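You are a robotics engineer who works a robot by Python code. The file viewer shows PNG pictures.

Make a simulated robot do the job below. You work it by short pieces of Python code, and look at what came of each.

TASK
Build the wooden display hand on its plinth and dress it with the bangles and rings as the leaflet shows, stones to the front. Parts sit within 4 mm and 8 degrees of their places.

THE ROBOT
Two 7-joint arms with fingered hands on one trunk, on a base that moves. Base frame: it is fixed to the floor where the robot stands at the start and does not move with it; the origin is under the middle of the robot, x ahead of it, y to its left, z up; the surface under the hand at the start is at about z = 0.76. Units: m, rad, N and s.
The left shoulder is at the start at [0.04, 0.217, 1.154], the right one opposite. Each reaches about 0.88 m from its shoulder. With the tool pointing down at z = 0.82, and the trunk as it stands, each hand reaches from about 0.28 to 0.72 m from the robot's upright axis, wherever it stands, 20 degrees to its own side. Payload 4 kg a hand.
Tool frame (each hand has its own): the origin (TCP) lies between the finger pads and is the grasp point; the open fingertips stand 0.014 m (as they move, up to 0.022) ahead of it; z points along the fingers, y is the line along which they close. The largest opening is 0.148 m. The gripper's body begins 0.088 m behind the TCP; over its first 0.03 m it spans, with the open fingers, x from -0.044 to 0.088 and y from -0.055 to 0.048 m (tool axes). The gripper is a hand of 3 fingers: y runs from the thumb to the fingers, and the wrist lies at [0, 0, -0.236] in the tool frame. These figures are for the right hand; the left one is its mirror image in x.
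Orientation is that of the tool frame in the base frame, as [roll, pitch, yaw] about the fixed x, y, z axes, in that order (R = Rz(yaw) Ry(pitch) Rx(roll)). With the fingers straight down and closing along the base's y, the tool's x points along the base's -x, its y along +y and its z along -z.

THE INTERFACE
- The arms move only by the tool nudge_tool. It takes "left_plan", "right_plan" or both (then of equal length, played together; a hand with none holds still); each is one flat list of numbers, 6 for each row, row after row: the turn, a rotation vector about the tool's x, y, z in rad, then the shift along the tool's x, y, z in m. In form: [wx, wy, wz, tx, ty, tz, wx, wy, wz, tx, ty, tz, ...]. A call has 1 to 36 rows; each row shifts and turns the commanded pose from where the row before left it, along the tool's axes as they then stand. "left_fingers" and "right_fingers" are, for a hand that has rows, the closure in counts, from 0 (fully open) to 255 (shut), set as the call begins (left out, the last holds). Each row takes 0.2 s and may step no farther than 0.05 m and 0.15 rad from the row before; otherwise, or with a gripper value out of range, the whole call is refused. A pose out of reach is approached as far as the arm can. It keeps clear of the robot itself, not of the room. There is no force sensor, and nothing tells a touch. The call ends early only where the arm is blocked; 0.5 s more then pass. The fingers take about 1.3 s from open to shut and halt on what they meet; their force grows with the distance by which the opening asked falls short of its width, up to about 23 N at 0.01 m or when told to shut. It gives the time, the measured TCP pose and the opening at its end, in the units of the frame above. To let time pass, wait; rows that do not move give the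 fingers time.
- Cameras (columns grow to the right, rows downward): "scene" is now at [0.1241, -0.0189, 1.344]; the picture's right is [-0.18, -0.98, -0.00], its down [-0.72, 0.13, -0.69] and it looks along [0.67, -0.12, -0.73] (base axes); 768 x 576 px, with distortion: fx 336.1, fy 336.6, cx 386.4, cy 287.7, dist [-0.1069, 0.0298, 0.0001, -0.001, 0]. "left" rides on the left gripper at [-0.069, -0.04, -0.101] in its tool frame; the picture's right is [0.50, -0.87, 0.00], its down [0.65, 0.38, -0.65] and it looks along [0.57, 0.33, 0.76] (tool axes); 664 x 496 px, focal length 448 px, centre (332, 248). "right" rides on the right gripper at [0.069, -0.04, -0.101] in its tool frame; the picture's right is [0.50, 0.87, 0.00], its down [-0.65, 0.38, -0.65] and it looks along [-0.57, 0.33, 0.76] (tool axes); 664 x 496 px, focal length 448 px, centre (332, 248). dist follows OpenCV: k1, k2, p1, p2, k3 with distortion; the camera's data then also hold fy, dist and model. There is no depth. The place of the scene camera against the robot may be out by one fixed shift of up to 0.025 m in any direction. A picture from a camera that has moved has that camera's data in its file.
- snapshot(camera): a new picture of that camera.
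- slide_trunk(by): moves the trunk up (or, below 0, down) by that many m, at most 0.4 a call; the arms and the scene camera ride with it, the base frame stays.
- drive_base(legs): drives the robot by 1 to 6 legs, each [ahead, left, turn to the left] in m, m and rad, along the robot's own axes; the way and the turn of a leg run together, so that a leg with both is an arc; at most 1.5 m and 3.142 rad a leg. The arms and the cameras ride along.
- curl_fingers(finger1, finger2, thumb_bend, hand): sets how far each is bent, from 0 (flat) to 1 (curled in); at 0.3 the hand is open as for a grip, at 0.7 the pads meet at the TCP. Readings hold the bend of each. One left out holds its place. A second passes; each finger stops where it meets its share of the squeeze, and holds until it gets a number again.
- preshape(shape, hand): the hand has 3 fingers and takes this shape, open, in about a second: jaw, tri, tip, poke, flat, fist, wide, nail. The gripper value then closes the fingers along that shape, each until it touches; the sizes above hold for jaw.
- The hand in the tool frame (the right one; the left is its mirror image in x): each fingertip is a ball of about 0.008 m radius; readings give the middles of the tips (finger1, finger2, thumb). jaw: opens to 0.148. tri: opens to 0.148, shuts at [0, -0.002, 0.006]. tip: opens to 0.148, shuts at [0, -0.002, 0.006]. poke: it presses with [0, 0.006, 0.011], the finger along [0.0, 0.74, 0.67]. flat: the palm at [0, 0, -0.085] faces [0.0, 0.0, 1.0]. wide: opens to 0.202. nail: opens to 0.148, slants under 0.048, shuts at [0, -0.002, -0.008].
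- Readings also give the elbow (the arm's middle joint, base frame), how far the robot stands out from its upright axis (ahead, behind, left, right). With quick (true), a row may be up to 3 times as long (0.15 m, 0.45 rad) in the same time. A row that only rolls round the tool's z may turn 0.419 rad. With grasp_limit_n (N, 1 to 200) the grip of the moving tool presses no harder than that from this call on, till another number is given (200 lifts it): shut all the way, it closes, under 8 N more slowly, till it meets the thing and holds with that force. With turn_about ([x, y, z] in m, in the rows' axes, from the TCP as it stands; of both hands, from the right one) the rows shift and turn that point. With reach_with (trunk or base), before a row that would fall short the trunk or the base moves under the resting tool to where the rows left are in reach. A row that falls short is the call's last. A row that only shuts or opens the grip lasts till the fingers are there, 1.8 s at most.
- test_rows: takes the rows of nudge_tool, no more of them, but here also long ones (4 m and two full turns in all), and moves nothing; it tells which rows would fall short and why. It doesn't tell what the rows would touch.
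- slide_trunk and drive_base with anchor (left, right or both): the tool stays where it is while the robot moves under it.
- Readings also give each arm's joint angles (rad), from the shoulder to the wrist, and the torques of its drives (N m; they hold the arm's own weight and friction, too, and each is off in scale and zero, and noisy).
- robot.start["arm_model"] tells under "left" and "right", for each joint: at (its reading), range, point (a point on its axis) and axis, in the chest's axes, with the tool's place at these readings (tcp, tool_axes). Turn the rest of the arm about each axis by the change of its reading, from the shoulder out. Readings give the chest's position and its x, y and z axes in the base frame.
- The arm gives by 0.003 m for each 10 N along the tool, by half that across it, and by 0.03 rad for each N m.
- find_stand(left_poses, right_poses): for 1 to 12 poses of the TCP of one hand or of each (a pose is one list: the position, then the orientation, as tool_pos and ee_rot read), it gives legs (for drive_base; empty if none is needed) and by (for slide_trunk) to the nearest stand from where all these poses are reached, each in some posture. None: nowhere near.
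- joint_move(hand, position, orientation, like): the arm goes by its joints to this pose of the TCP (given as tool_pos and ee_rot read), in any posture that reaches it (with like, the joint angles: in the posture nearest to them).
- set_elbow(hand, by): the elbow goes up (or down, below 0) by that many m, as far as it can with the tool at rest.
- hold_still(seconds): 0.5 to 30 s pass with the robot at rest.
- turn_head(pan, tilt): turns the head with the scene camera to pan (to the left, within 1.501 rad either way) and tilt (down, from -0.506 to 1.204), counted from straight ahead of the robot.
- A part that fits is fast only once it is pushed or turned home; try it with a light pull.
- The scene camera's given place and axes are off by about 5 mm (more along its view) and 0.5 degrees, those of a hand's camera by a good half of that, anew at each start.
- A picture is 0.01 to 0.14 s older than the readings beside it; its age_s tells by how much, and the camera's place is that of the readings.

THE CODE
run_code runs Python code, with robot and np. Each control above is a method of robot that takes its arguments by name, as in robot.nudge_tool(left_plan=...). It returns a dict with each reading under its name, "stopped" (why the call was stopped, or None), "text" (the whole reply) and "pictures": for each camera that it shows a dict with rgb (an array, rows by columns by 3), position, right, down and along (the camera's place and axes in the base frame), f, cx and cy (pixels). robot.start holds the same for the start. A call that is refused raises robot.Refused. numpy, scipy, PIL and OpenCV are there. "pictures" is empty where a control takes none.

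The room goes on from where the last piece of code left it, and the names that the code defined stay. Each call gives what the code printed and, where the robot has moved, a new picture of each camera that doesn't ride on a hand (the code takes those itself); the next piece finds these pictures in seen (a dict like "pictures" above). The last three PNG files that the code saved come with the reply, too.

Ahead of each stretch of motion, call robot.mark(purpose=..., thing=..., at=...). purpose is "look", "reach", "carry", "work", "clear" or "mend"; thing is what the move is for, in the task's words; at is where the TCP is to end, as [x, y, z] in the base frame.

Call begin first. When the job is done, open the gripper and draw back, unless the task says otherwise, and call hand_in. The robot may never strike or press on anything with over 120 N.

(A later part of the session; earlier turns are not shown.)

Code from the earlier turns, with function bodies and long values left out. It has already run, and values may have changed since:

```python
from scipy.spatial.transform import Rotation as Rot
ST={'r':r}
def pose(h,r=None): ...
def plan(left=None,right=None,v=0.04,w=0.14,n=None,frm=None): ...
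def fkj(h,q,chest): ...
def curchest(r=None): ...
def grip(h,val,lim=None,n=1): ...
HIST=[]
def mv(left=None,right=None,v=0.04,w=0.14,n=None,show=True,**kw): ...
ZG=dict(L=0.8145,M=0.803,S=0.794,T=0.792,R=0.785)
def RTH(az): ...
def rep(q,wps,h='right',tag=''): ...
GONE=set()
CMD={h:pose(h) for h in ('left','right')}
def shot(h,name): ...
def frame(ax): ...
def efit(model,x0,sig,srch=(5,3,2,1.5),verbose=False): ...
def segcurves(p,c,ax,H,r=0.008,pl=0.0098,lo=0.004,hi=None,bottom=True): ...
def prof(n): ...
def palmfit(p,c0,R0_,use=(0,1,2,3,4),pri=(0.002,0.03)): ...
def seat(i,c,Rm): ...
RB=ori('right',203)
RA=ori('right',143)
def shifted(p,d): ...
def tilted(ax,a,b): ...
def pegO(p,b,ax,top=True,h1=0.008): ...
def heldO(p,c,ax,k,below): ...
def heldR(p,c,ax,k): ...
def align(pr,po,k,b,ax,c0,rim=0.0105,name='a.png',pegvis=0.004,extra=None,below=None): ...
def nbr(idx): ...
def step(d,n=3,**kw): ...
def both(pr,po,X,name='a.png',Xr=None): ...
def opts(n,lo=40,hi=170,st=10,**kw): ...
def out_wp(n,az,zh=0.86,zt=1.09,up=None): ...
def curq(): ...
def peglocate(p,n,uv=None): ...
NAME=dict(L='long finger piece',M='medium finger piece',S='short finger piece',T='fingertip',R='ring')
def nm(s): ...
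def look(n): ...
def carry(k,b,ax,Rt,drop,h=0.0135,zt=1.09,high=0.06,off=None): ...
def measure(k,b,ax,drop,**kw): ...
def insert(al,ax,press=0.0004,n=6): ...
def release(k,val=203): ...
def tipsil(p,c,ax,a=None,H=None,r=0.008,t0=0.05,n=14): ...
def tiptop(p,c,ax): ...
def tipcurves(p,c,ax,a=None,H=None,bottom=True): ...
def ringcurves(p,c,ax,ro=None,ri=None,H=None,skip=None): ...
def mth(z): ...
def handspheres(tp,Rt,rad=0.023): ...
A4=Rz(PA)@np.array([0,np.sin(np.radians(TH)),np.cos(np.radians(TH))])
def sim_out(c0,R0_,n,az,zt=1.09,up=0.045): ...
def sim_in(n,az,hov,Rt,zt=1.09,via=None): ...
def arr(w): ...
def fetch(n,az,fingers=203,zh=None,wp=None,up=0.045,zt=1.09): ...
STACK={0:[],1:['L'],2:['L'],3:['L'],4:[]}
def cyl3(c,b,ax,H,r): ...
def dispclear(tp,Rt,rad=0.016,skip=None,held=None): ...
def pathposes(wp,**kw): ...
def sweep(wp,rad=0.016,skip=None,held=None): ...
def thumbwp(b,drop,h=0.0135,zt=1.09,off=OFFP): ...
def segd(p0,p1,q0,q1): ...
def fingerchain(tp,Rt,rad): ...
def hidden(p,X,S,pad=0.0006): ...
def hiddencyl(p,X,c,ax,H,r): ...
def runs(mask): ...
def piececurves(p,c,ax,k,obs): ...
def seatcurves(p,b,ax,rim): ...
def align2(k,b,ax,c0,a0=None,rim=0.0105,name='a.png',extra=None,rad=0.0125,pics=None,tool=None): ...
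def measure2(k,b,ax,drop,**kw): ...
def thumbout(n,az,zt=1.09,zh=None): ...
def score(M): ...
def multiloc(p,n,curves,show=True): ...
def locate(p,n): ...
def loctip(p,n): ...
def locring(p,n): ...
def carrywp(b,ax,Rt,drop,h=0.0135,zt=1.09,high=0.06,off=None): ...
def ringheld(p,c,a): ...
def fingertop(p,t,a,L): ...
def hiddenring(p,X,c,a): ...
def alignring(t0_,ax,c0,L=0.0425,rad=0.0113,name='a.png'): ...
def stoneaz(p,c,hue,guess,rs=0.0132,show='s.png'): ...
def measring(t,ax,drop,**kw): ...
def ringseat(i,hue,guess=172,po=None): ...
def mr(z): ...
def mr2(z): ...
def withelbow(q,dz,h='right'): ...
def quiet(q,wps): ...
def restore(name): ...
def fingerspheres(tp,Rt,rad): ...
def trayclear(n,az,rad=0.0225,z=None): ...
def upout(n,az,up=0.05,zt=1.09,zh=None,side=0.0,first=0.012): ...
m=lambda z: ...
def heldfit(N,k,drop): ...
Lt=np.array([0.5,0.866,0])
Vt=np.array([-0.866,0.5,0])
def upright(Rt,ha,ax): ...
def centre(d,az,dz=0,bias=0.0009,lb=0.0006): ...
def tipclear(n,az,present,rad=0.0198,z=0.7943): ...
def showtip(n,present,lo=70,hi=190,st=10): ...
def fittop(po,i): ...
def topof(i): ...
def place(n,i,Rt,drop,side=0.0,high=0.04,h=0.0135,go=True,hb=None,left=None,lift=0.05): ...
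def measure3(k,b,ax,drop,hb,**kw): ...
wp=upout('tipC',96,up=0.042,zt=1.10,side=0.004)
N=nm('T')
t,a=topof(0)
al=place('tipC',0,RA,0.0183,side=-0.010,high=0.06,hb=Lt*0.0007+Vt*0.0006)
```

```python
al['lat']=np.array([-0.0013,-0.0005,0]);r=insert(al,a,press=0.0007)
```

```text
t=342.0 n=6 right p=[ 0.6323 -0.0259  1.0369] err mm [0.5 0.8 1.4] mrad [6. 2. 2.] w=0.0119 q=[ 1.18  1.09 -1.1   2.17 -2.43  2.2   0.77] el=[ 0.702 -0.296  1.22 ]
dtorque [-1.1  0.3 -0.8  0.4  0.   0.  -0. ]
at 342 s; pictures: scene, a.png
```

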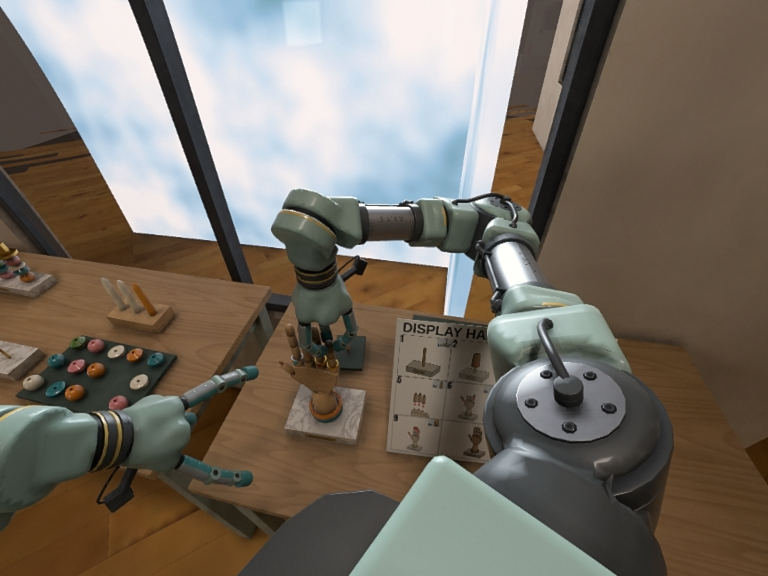

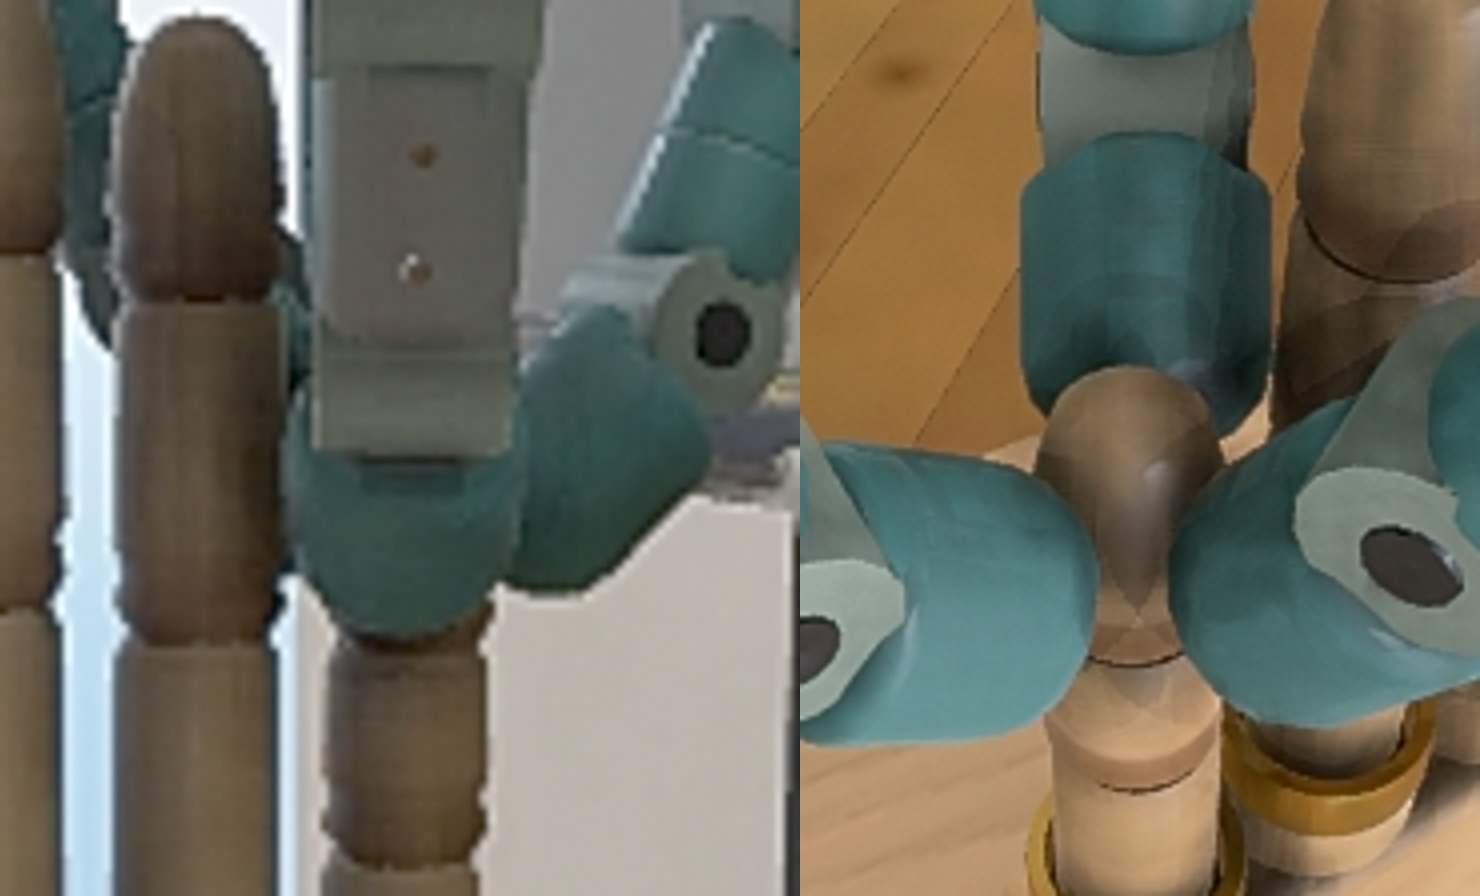

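```python
r=release('T',208);STACK[0].append('T')
pr=shot('right',nm('H'));po=shot('left',nm('O'));both(pr,po,t+a*0.012)
ZG['T']=0.7942;showtip('tipD',[],175,200,5)
wp=upout('tipD',185,up=0.065,zt=1.10,side=-0.008);sweep(wp,rad=0.021,skip=0)
d,tp=fetch('tipD',185,fingers=208,wp=wp)
```

```text
t 343.7 None right p [0.6312, -0.027, 1.0362] w 0.0297 [[0.0179, 0.0097, 0.005], [-0.0185, 0.0108, 0.0062], [0.0007, -0.022, 0.0056]]
tipD | 175:99.0/1.7 180:99.0/2.1 185:99.0/2.8 190:99.0/3.7 195:99.0/2.8
rows 21 display (0.0046, 1) left 0.052
pred q [ 1.06  1.45 -1.97  1.3  -1.54  0.8  -0.67] el [ 0.662 -0.427  1.24 ] leaf 0.116 marg [1.58 0.78 0.6  0.35 0.43 0.5  2.06] err 0.0000
t=348.5 n=21 right p=[ 0.8225 -0.337   0.7946] err mm [0.5 0.1 0.4] mrad [2. 3. 0.] w=0.0274 q=[ 1.04  1.48 -1.92  1.34 -1.58  0.83 -0.66] el=[ 0.655 -0.435  1.24 ]
tipD [ 0.8209 -0.3374  0.0005] res 0.51 score 1.13
T155 part minus grip mm [-1.6  0. ] tcp z 0.7938
at 349 s; pictures: scene, a.png, r.png
```

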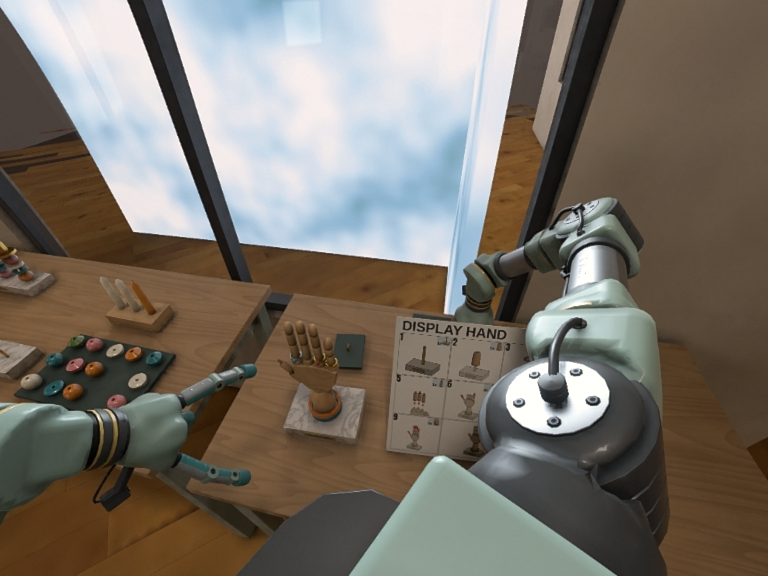

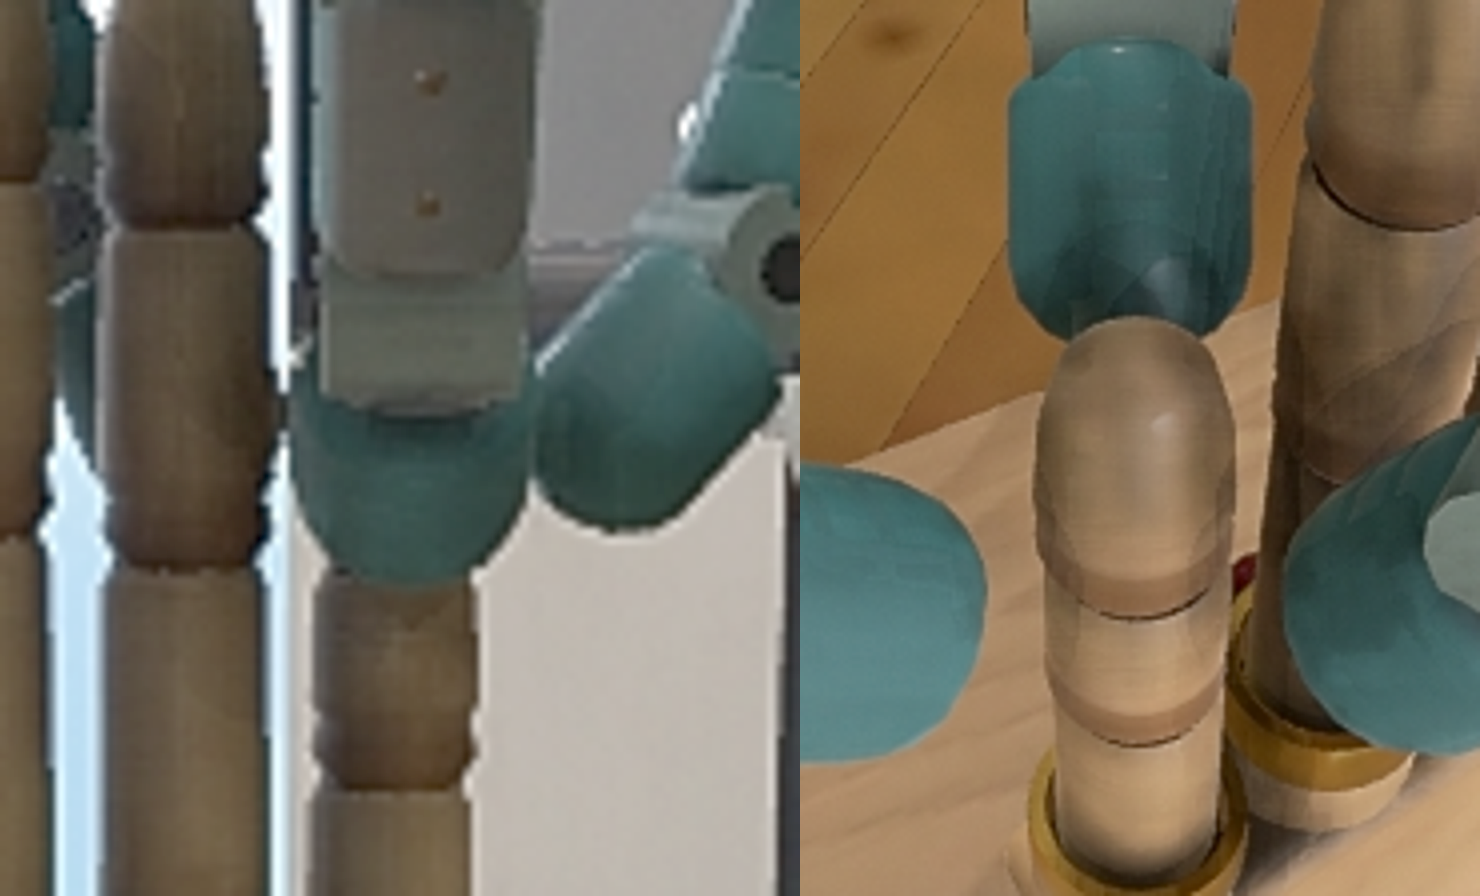

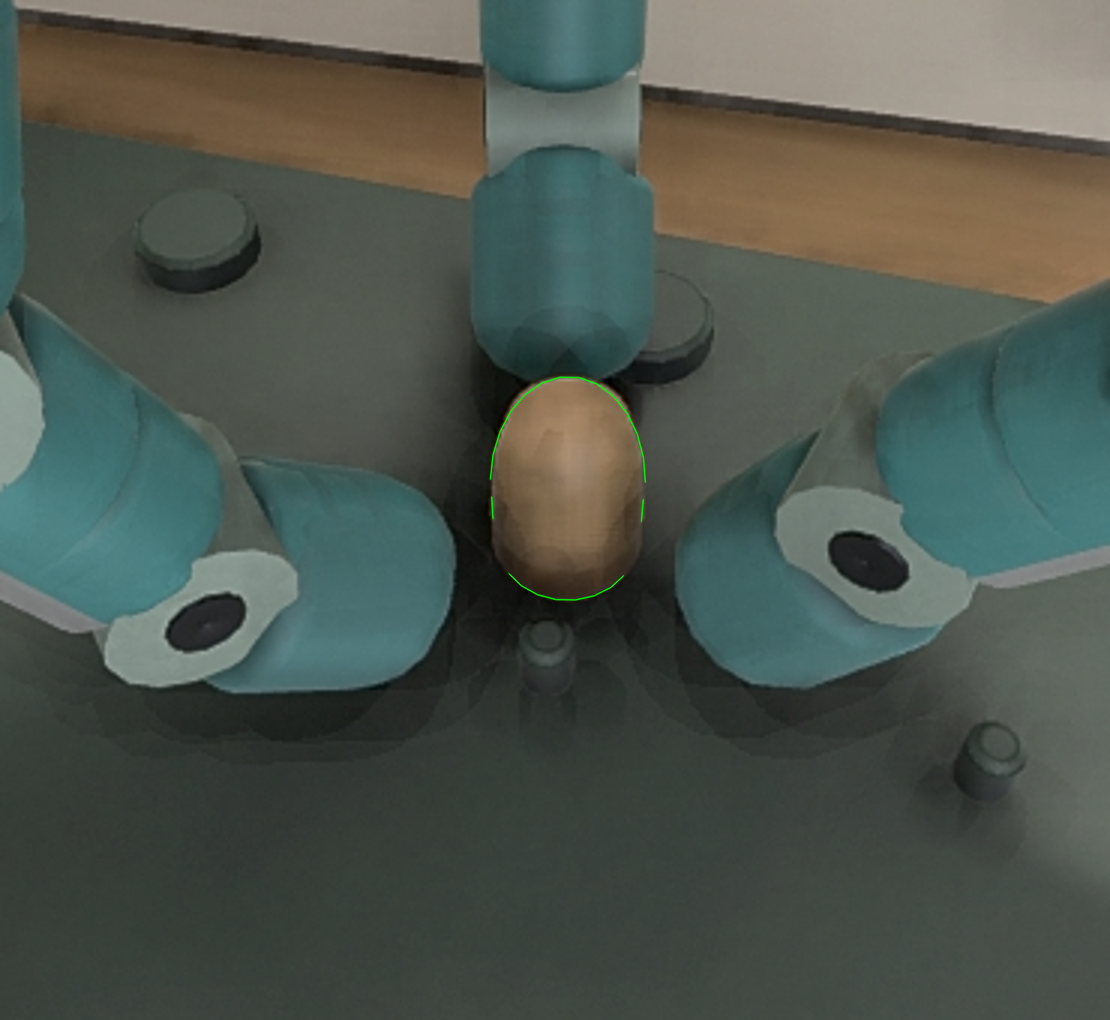

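```python
r=grip('right',255,8);N=nm('T');shot('right',N);hb,ha=heldfit(N,'T',0.0215)
GONE.add('tipD');t,a=topof(4);drop=0.0195
def thumbwp(b,drop,h=0.0135,zt=1.10,off=np.zeros(3),hb=np.zeros(3)):
    c0,R0_=CMD['right'];RT=RTH(203);hov=b+A4*h-RT@(hb+[0,0,drop])+off
    Rh=Rot.from_rotvec(0.35*Rot.from_matrix(RT@RB.T).as_rotvec()).as_matrix()@RB
    return [(c0+[0,0,0.05],R0_,0.01),([c0[0],c0[1],zt],R0_,0.06),([0.725,0.085,zt],Rh,0.05),(hov+A4*0.05,RT,0.025),(hov,RT)]
wp=thumbwp(t,drop,off=np.array([0.0002,0,0]));sweep(wp,rad=0.013,skip=4,held=drop);q=rep(curq(),wp,tag='pred')
PP=pathposes(wp);print([(np.round(p_,3).tolist(),dispclear(p_,Rm,0.013,4,drop)) for p_,Rm in PP[-22::3]])
pts=fkj('right',q,curchest())[2];print('forearm to finger tops %.3f'%segd(pts[3],pts[5],topof(3)[0],topof(1)[0]))
```

```text
t 349.8 None right p [0.8226, -0.3371, 0.7946] w 0.0111 [[0.0125, 0.0076, 0.0057], [-0.0117, 0.0071, 0.0062], [0.0002, -0.0115, 0.0048]]
held bottom (tool) mm [ 0.3  1.4 19.5] tilt across 0.4 along -0.3 score 1.32
rows 25 display (0.0251, 3) left 0.055
pred q [ 1.4   0.39 -1.6   1.06 -2.74  2.73 -1.  ] el [ 0.639 -0.048  1.22 ] leaf 0.116 marg [1.43 0.74 0.65 0.75 0.12 0.1  1.91] err 0.0000
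[([0.766, -0.093, 1.1], (0.1246, 1)), ([0.753, -0.035, 1.1], (0.0868, 1)), ([0.739, 0.022, 1.1], (0.0641, 2)), ([0.72, 0.076, 1.092], (0.0501, 3)), ([0.683, 0.105, 1.057], (0.043, 3)), ([0.65, 0.114, 1.018], (0.0487, 3)), ([0.646, 0.099, 0.991], (0.0336, 3)), ([0.645, 0.092, 0.982], (0.0251, 3))]
forearm to finger tops 0.130
at 350 s; pictures: scene, r.png
```

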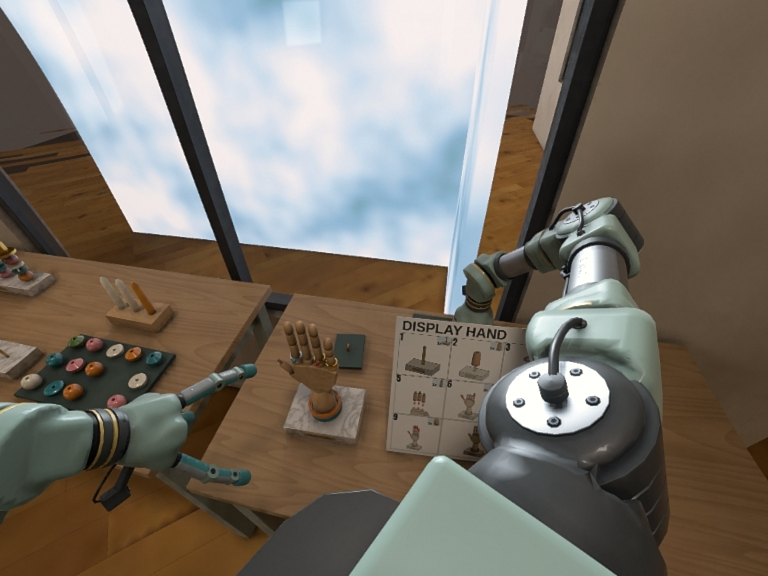

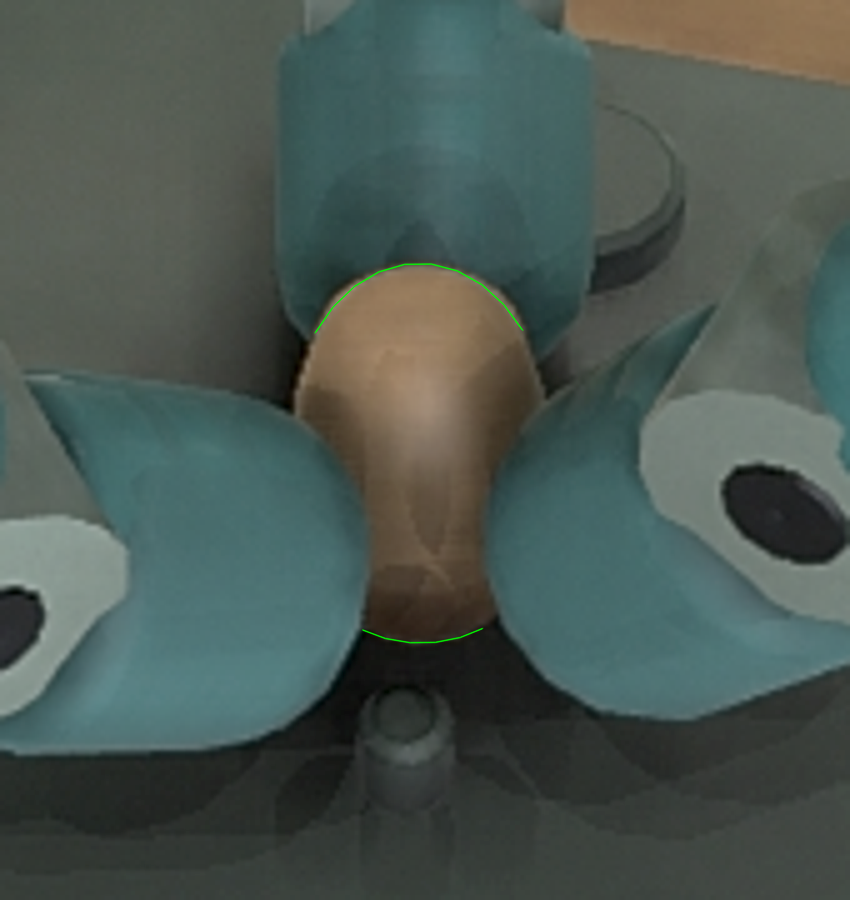

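```python
import inspect
print(CMD)
print(wp)
print(t,a,A4,drop)
r=robot.test_rows(**plan(None,wp,0.04,0.14,None,frm=CMD)[0])
print(r['text'])
```

```text
{'left': (array([0.4801, 0.1084, 1.0328]), array([[ 0.8305, -0.1815,  0.5265],
       [ 0.0307, -0.929 , -0.3687],
       [ 0.5561,  0.3224, -0.766 ]])), 'right': (array([ 0.822 , -0.3371,  0.7942]), array([[ 0.9056, -0.4242,  0.    ],
       [-0.4242, -0.9056,  0.    ],
       [ 0.    ,  0.    , -1.    ]]))}
[(array([ 0.822 , -0.3371,  0.8442]), array([[ 0.9056, -0.4242,  0.    ],
       [-0.4242, -0.9056,  0.    ],
       [ 0.    ,  0.    , -1.    ]]), 0.01), ([np.float64(0.8220327353702084), np.float64(-0.3370938226668216), 1.1], array([[ 0.9056, -0.4242,  0.    ],
       [-0.4242, -0.9056,  0.    ],
       [ 0.    ,  0.    , -1.    ]]), 0.06), ([0.725, 0.085, 1.1], array([[ 0.9923, -0.1208, -0.0259],
       [-0.1236, -0.9697, -0.2106],
       [ 0.0004,  0.2122, -0.9772]]), 0.05), (array([0.6484, 0.1209, 1.0226]), array([[ 0.9924, -0.1016, -0.0699],
       [-0.1233, -0.8128, -0.5693],
       [ 0.001 ,  0.5736, -0.8192]]), 0.025), (array([0.6449, 0.0925, 0.9816]), array([[ 0.9924, -0.1016, -0.0699],
       [-0.1233, -0.8128, -0.5693],
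       [ 0.001 ,  0.5736, -0.8192]]))]
[0.6424 0.0737 0.9546] [0.0699 0.5693 0.8192] [0.0699 0.5693 0.8192] 0.0195
every row is in reach
right fingertips at the last pose, as now bent (base frame): [[0.656, 0.082, 0.981], [0.632, 0.084, 0.981], [0.646, 0.099, 0.971]]
at 350 s; pictures: scene
```

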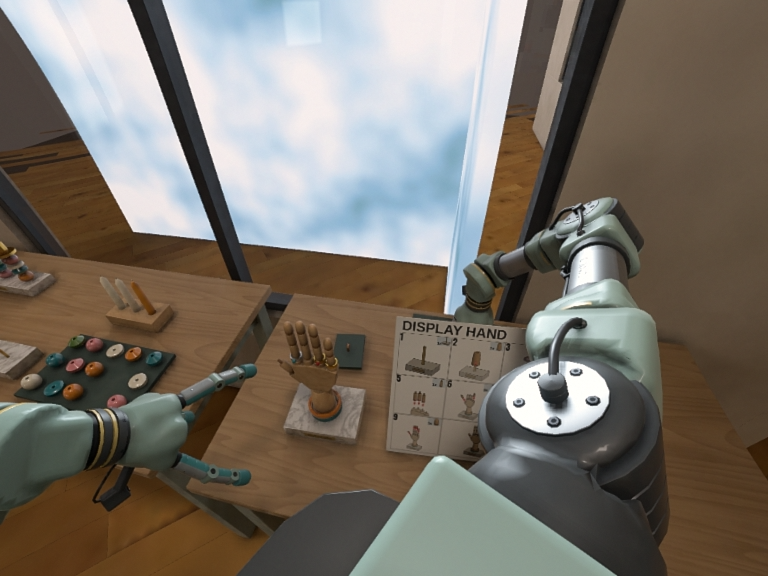

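```python
print(hb, Lt)
rep(curq(),wp)
robot.mark(purpose="carry",thing=NAME['T'],at=[float(v) for v in wp[-1][0]-A4*0.0135])
r=mv(right=wp)
al=measure3('T',t,A4,drop,hb,rim=0.0074)
print({k:v for k,v in al.items() if k in ('lat','h','c','b')})
```

```text
[0.0003 0.0014 0.0195] [0.5   0.866 0.   ]
 q [ 1.4   0.39 -1.6   1.06 -2.74  2.73 -1.  ] el [ 0.639 -0.048  1.22 ] leaf 0.116 marg [1.43 0.74 0.65 0.75 0.12 0.1  1.91] err 0.0000
t=355.8 n=25 right p=[0.646  0.0928 0.9824] err mm [1.1 0.3 0.8] mrad [6. 1. 2.] w=0.0100 q=[ 1.52  0.41 -1.83  1.12 -2.32  2.44 -0.75] el=[ 0.643 -0.05   1.25 ]
offset mm [ 4.41 -1.2   0.46] bottom over seat -3.8 tilt deg [-1.4 -1.9  1.4] seat shift [0.5 0.4 0.3] cam [1.2 0.6 0.9] res 0.18
drop 0.0365 cmd offset [-4.3 -1.  -1.6]
{'c': array([0.647 , 0.0707, 0.9522]), 'b': array([0.6428, 0.0741, 0.9549]), 'lat': array([ 0.0044, -0.0012,  0.0005]), 'h': np.float64(-0.003786955431360198)}
at 356 s; pictures: scene, a.png
```

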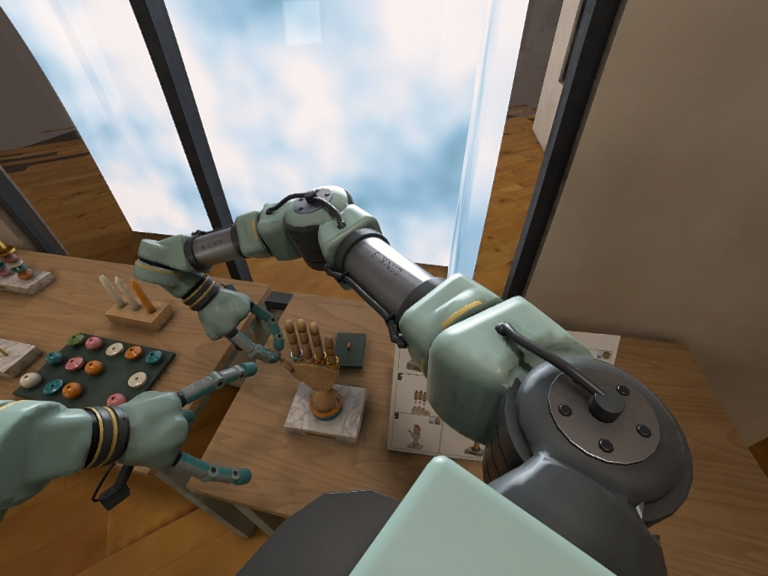

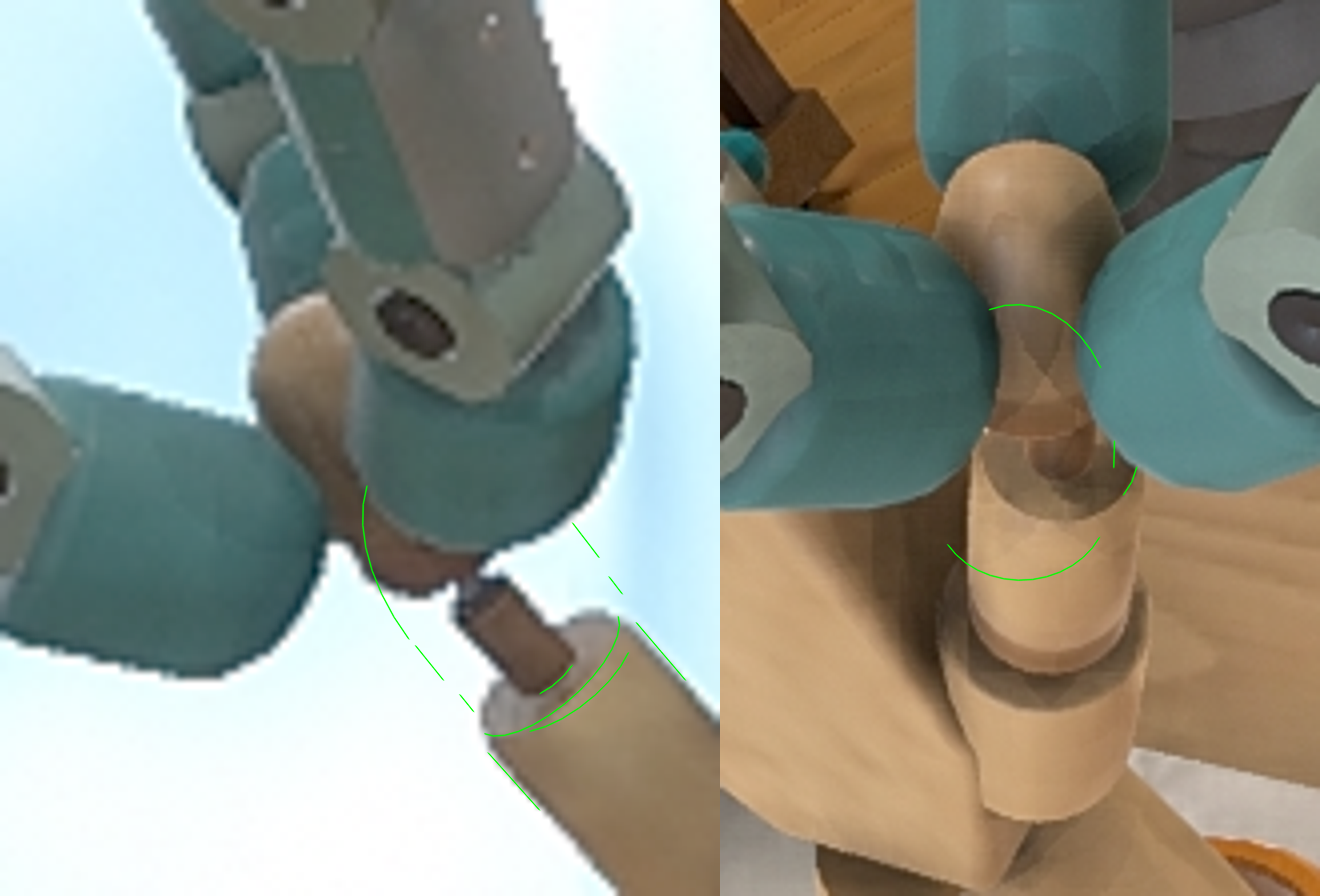

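```python
hb=np.array([0.0003,0.0014,0.0])*0.7
al=measure3('T',t,A4,drop,hb,rim=0.0074)
print({k:v for k,v in al.items() if k in ('lat','h','c','b')})
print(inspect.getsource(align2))
```

```text
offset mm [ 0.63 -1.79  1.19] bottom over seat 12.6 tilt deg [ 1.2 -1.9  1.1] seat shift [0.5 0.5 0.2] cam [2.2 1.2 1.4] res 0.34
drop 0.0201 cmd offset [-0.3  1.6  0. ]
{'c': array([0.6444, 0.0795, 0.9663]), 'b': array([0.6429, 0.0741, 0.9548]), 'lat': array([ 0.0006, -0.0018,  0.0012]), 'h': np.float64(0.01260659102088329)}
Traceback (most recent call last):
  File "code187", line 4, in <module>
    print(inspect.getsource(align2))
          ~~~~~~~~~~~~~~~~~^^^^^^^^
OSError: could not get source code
at 356 s; pictures: a.png
```

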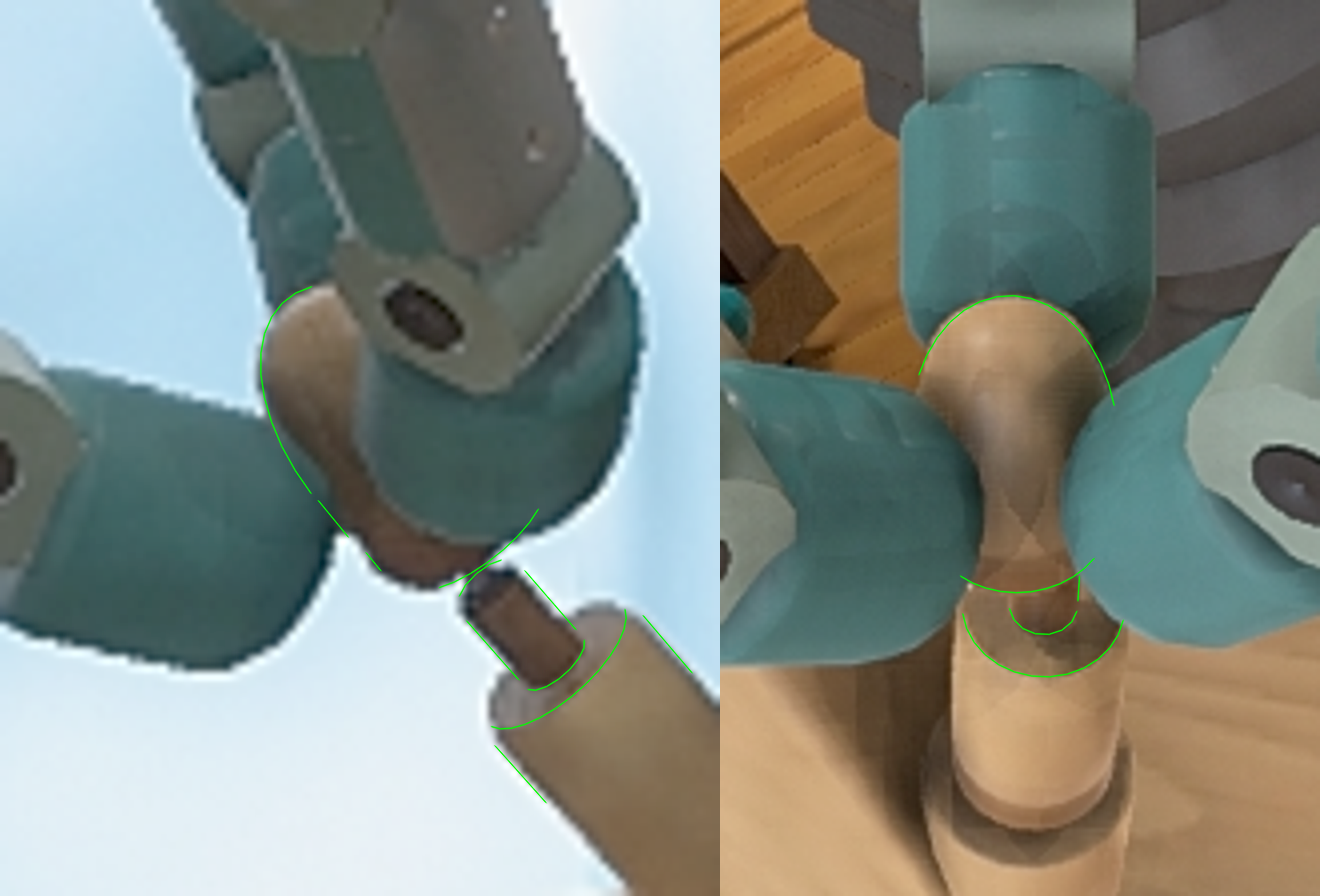

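```python
tp,Rt=ST['tool']
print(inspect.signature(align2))
res=[]
for d in ([0,0,0],[0,0.0015,-0.001],[0,-0.0015,0.001],[0.001,0,0]):
    z0=np.zeros(11);z0[8:]=[0.0012,0.0006,0.001]
    a2=align2('T',t,A4,tp+Rt@(hb+[0,0,drop])+[0.001,0,0]+np.array(d),z0=z0,srch=(4,2.5,1.5,1.5),sz=0.0015,rim=0.0074);res.append(a2)
```

```text
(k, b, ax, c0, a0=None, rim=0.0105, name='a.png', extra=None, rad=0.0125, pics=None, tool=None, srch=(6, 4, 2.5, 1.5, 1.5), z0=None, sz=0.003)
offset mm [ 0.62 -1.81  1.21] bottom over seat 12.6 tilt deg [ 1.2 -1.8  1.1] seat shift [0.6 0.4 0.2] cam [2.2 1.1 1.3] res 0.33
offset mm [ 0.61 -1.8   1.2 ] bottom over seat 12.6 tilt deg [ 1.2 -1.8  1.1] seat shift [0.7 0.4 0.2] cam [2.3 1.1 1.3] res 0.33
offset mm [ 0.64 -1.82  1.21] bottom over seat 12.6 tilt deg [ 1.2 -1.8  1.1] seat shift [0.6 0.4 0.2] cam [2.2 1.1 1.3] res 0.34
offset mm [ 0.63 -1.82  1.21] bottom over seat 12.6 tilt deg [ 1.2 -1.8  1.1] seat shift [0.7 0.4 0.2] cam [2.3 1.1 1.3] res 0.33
at 356 s; pictures: a.png
```

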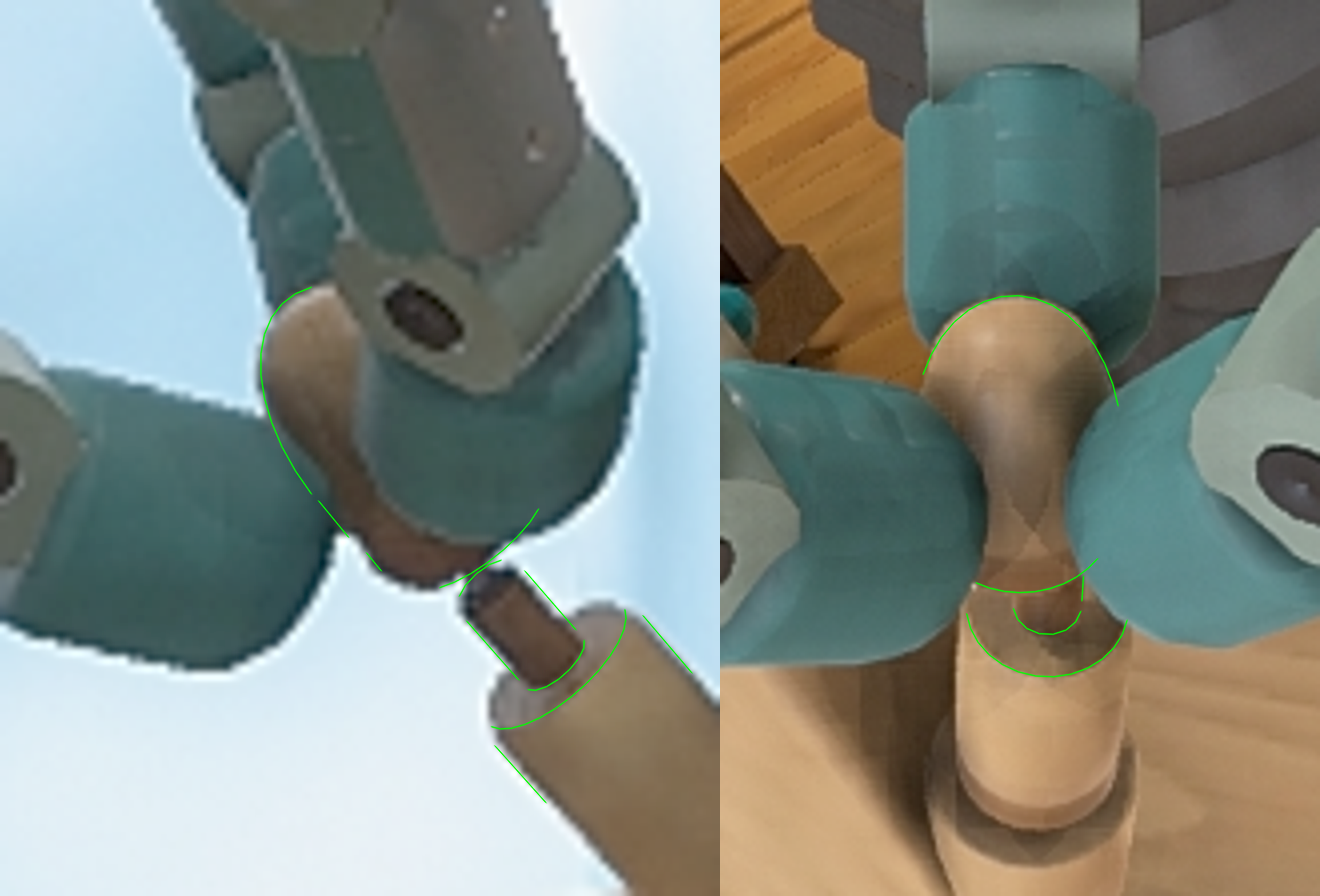

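```python
al=res[0]
r=insert(al,A4,press=0.0006,n=7)
```

```text
t=357.5 n=7 right p=[0.6434 0.0867 0.9727] err mm [ 0.  -0.1  3.1] mrad [6. 1. 2.] w=0.0092 q=[ 1.5   0.42 -1.81  1.15 -2.33  2.42 -0.72] el=[ 0.646 -0.052  1.243]
dtorque [-0.8  1.1 -0.1  1.  -0.   0.1  0.1]
at 358 s; pictures: scene, a.png
```

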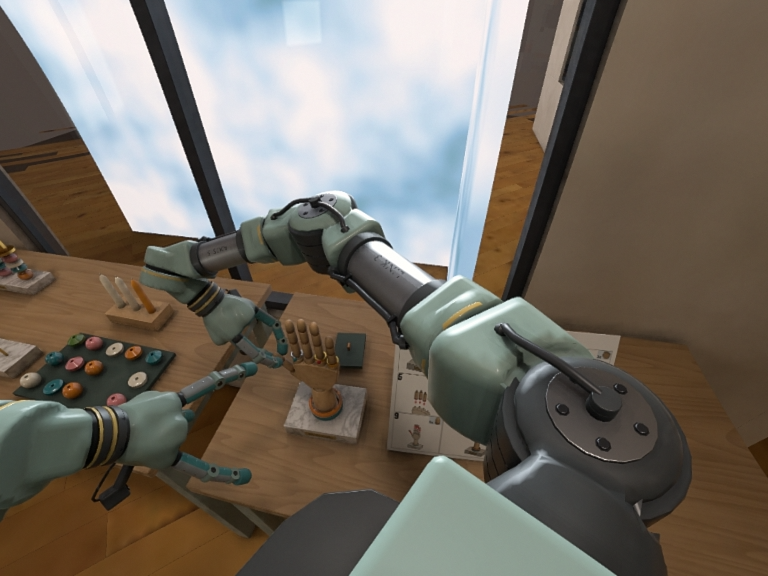

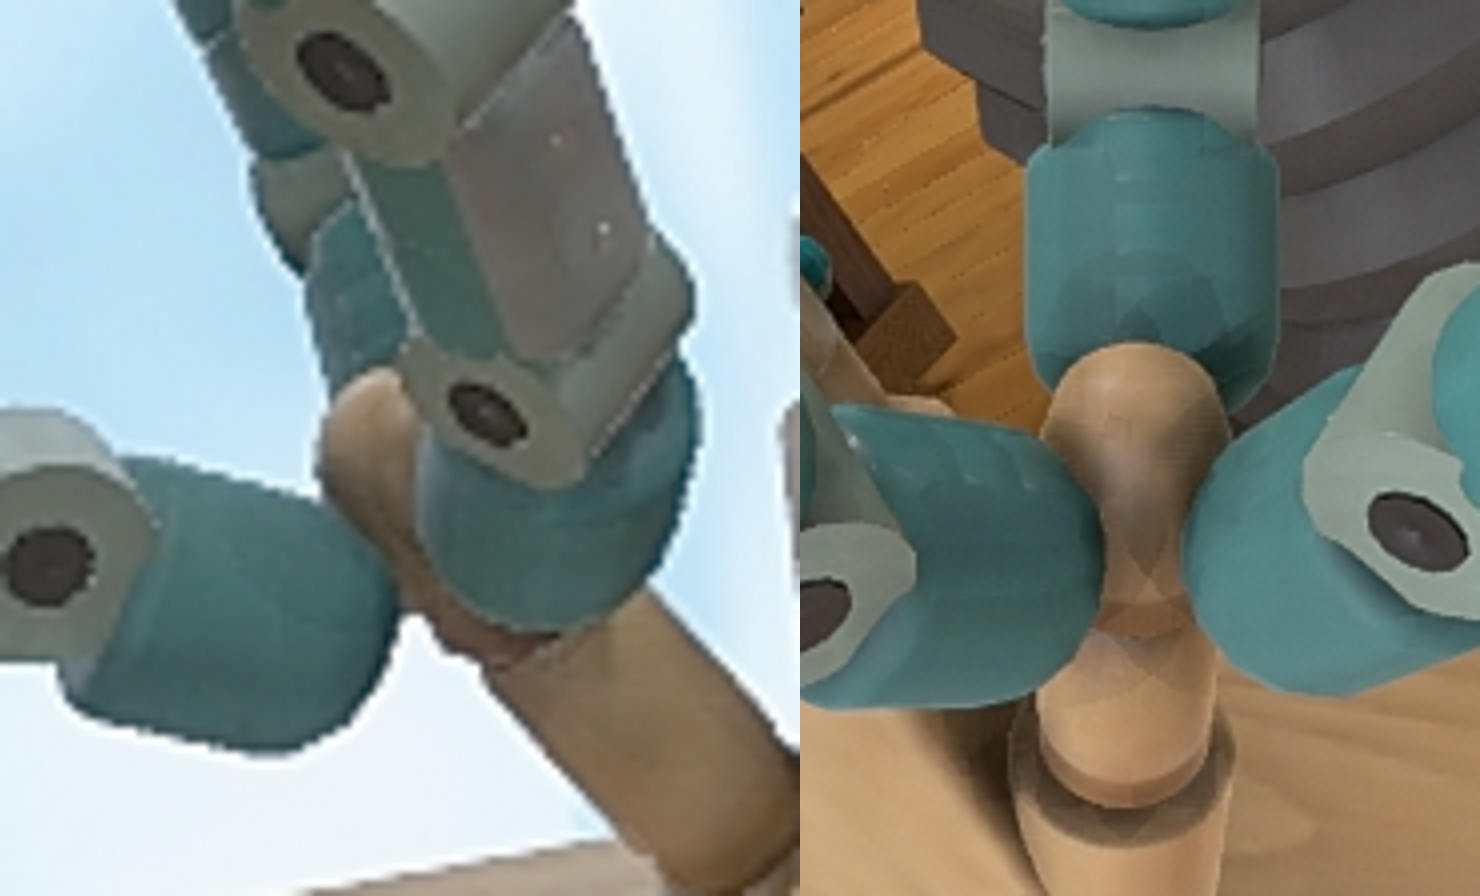

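```python
r=ST['r'];print({k:r[k] for k in r if 'chest' in k or 'trunk' in k})
print(pose('right')[0],CMD['right'][0])
a3=measure3('T',t,A4,0.0201,hb,rim=0.0074)
print([ (h,n,np.round(e[0]*1000,1)) for h,n,e in HIST[-12:]])
```

```text
{'trunk travel left (down, up)': [-0.446, 0.06], 'chest position': [0.1489, -0.1487, 1.2736], 'chest axes': [[0.6045, 0.7966, -0.005], [-0.7966, 0.6045, 0.0004], [0.0033, 0.0037, 1.0]]}
[0.6434 0.0867 0.9727] [0.6434 0.0868 0.9696]
offset mm [-0.8   0.46 -0.25] bottom over seat 2.0 tilt deg [ 1.2 -0.4  0.1] seat shift [-0.6 -0.7 -0.9] cam [ 0.5  1.5 -0. ] res 0.29
drop 0.0204 cmd offset [ 0.3 -0.7 -2.3]
[('right', 21, array([ 1. ,  0.2, -0.7])), ('right', 6, array([ 0.9, -0.5,  0.9])), ('right', 20, array([0.7, 0.8, 2.3])), ('right', 1, array([ 1.2, -1.3,  0.3])), ('right', 23, array([ 0.4,  1.1, -0.6])), ('right', 6, array([ 0.9, -0.3,  1.9])), ('right', 25, array([ 0.5,  1.2, -0.7])), ('right', 21, array([1.2, 1.6, 1.8])), ('right', 6, array([0.5, 0.8, 1.4])), ('right', 21, array([0.5, 0.1, 0.4])), ('right', 25, array([1.1, 0.3, 0.8])), ('right', 7, array([ 0. , -0.1,  3.1]))]
at 358 s; pictures: a.png
```

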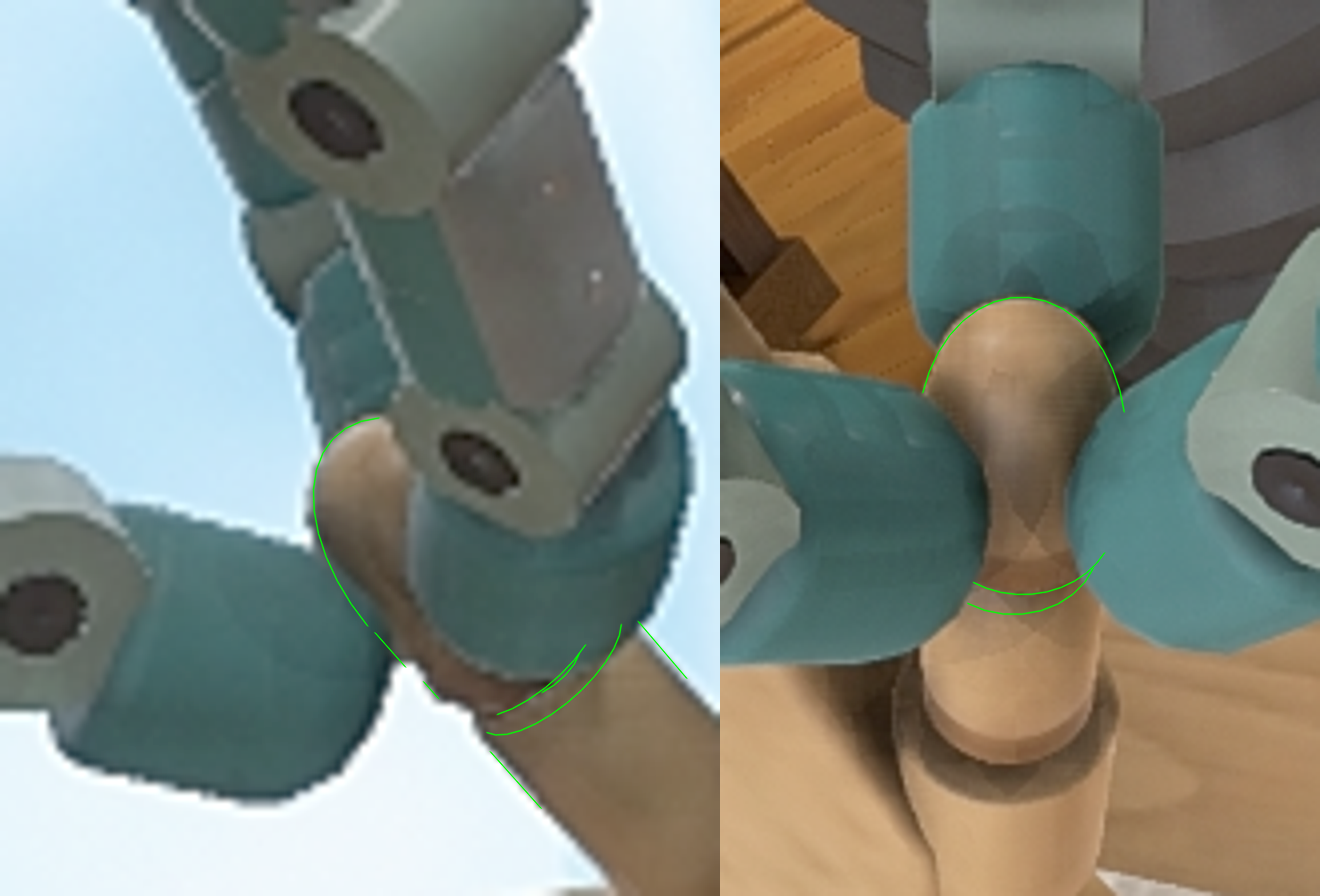

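```python
t0=np.array(ST['r']['right_joint torques']);p0=pose('right')[0].copy()
r=step(-A4*0.0013,n=2)
print('moved along',(pose('right')[0]-p0)@A4,'dtorque',np.round(np.array(r['right_joint torques'])-t0,1))
pr=shot('right',nm('H'));po=shot('left',nm('O'));both(pr,po,t+A4*0.012)
```

```text
t=358.0 n=2 right p=[0.6434 0.0866 0.9724] err mm [0.1 0.6 3.9] mrad [6. 1. 2.] w=0.0097 q=[ 1.5   0.42 -1.81  1.15 -2.33  2.41 -0.72] el=[ 0.646 -0.051  1.242]
moved along -0.0003026757217439095 dtorque [-1.4  0.2 -0.5 -0.6 -0.1 -0.2 -0.1]
at 358 s; pictures: scene, a.png
```

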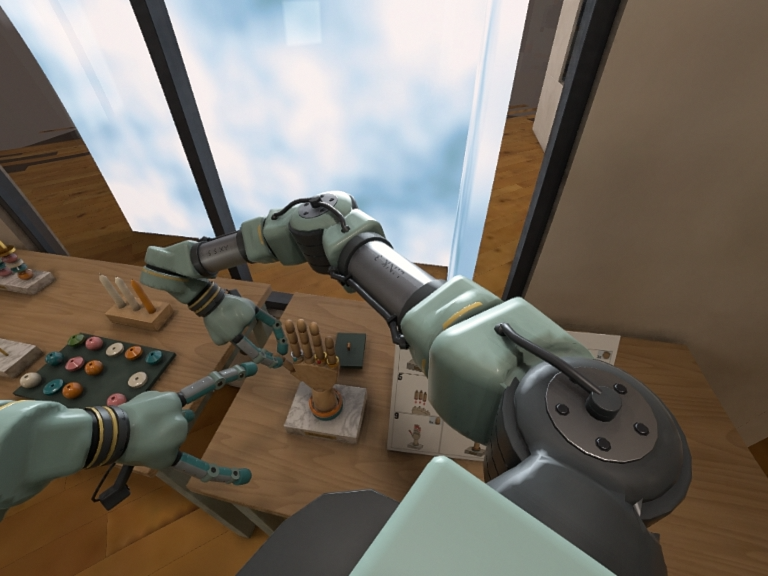

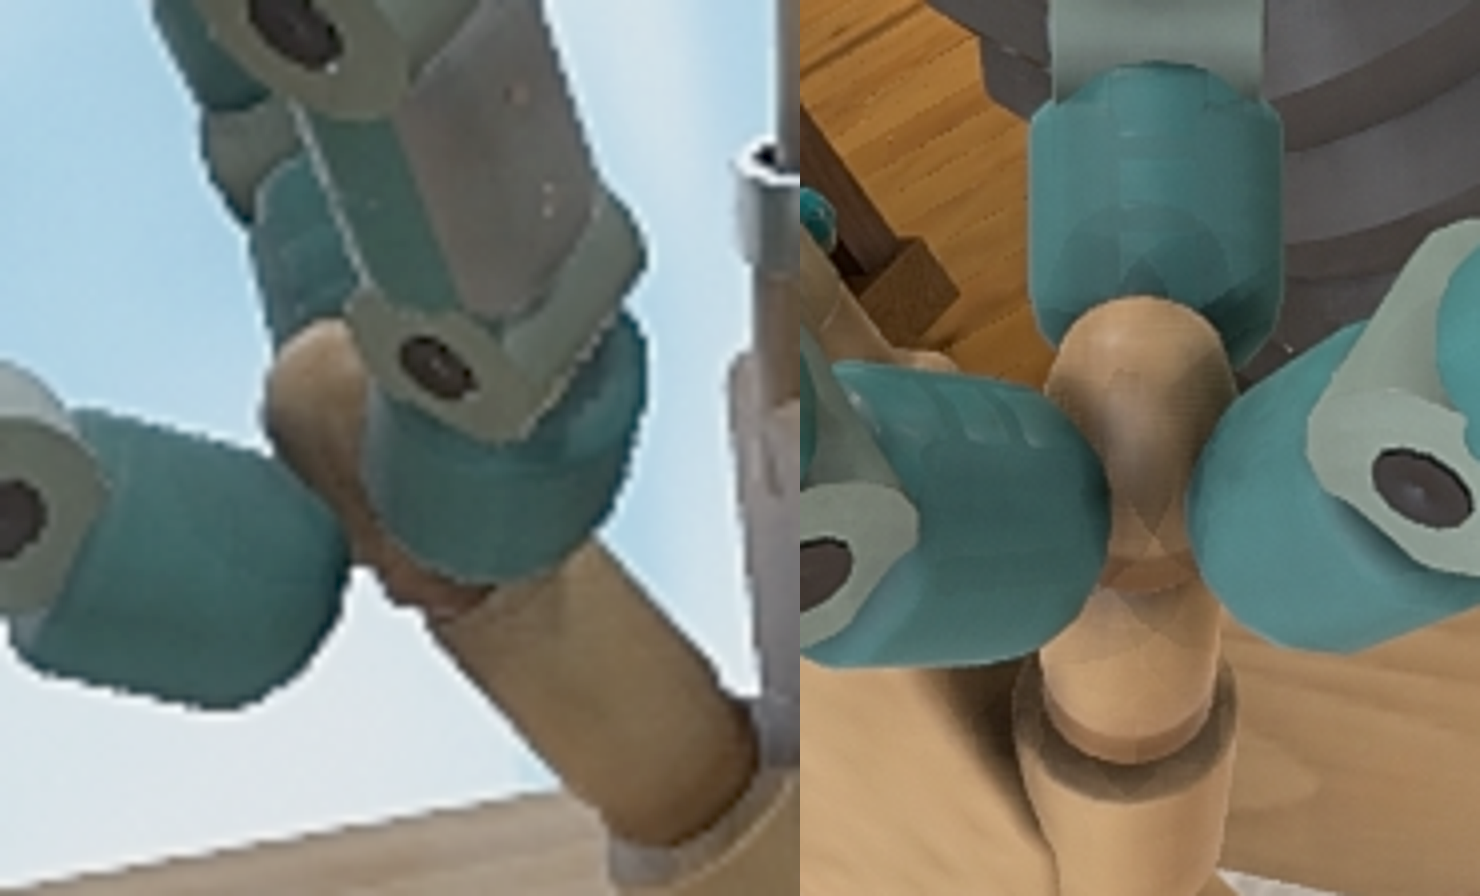

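```python
r=release('T',208)
STACK[4].append('T')
pr=shot('right',nm('H'));po=shot('left',nm('O'));both(pr,po,t+A4*0.012)
print(pose('right')[0],CMD['right'][0],r['right_width'])
```

```text
t 359.3 None right p [0.6436, 0.085, 0.9696] w 0.0275 [[0.0198, 0.0099, 0.0054], [-0.0193, 0.0101, 0.0062], [0.0006, -0.0218, 0.006]]
[0.6436 0.085  0.9696] [0.6433 0.086  0.9685] 0.0275
at 359 s; pictures: scene, a.png
```

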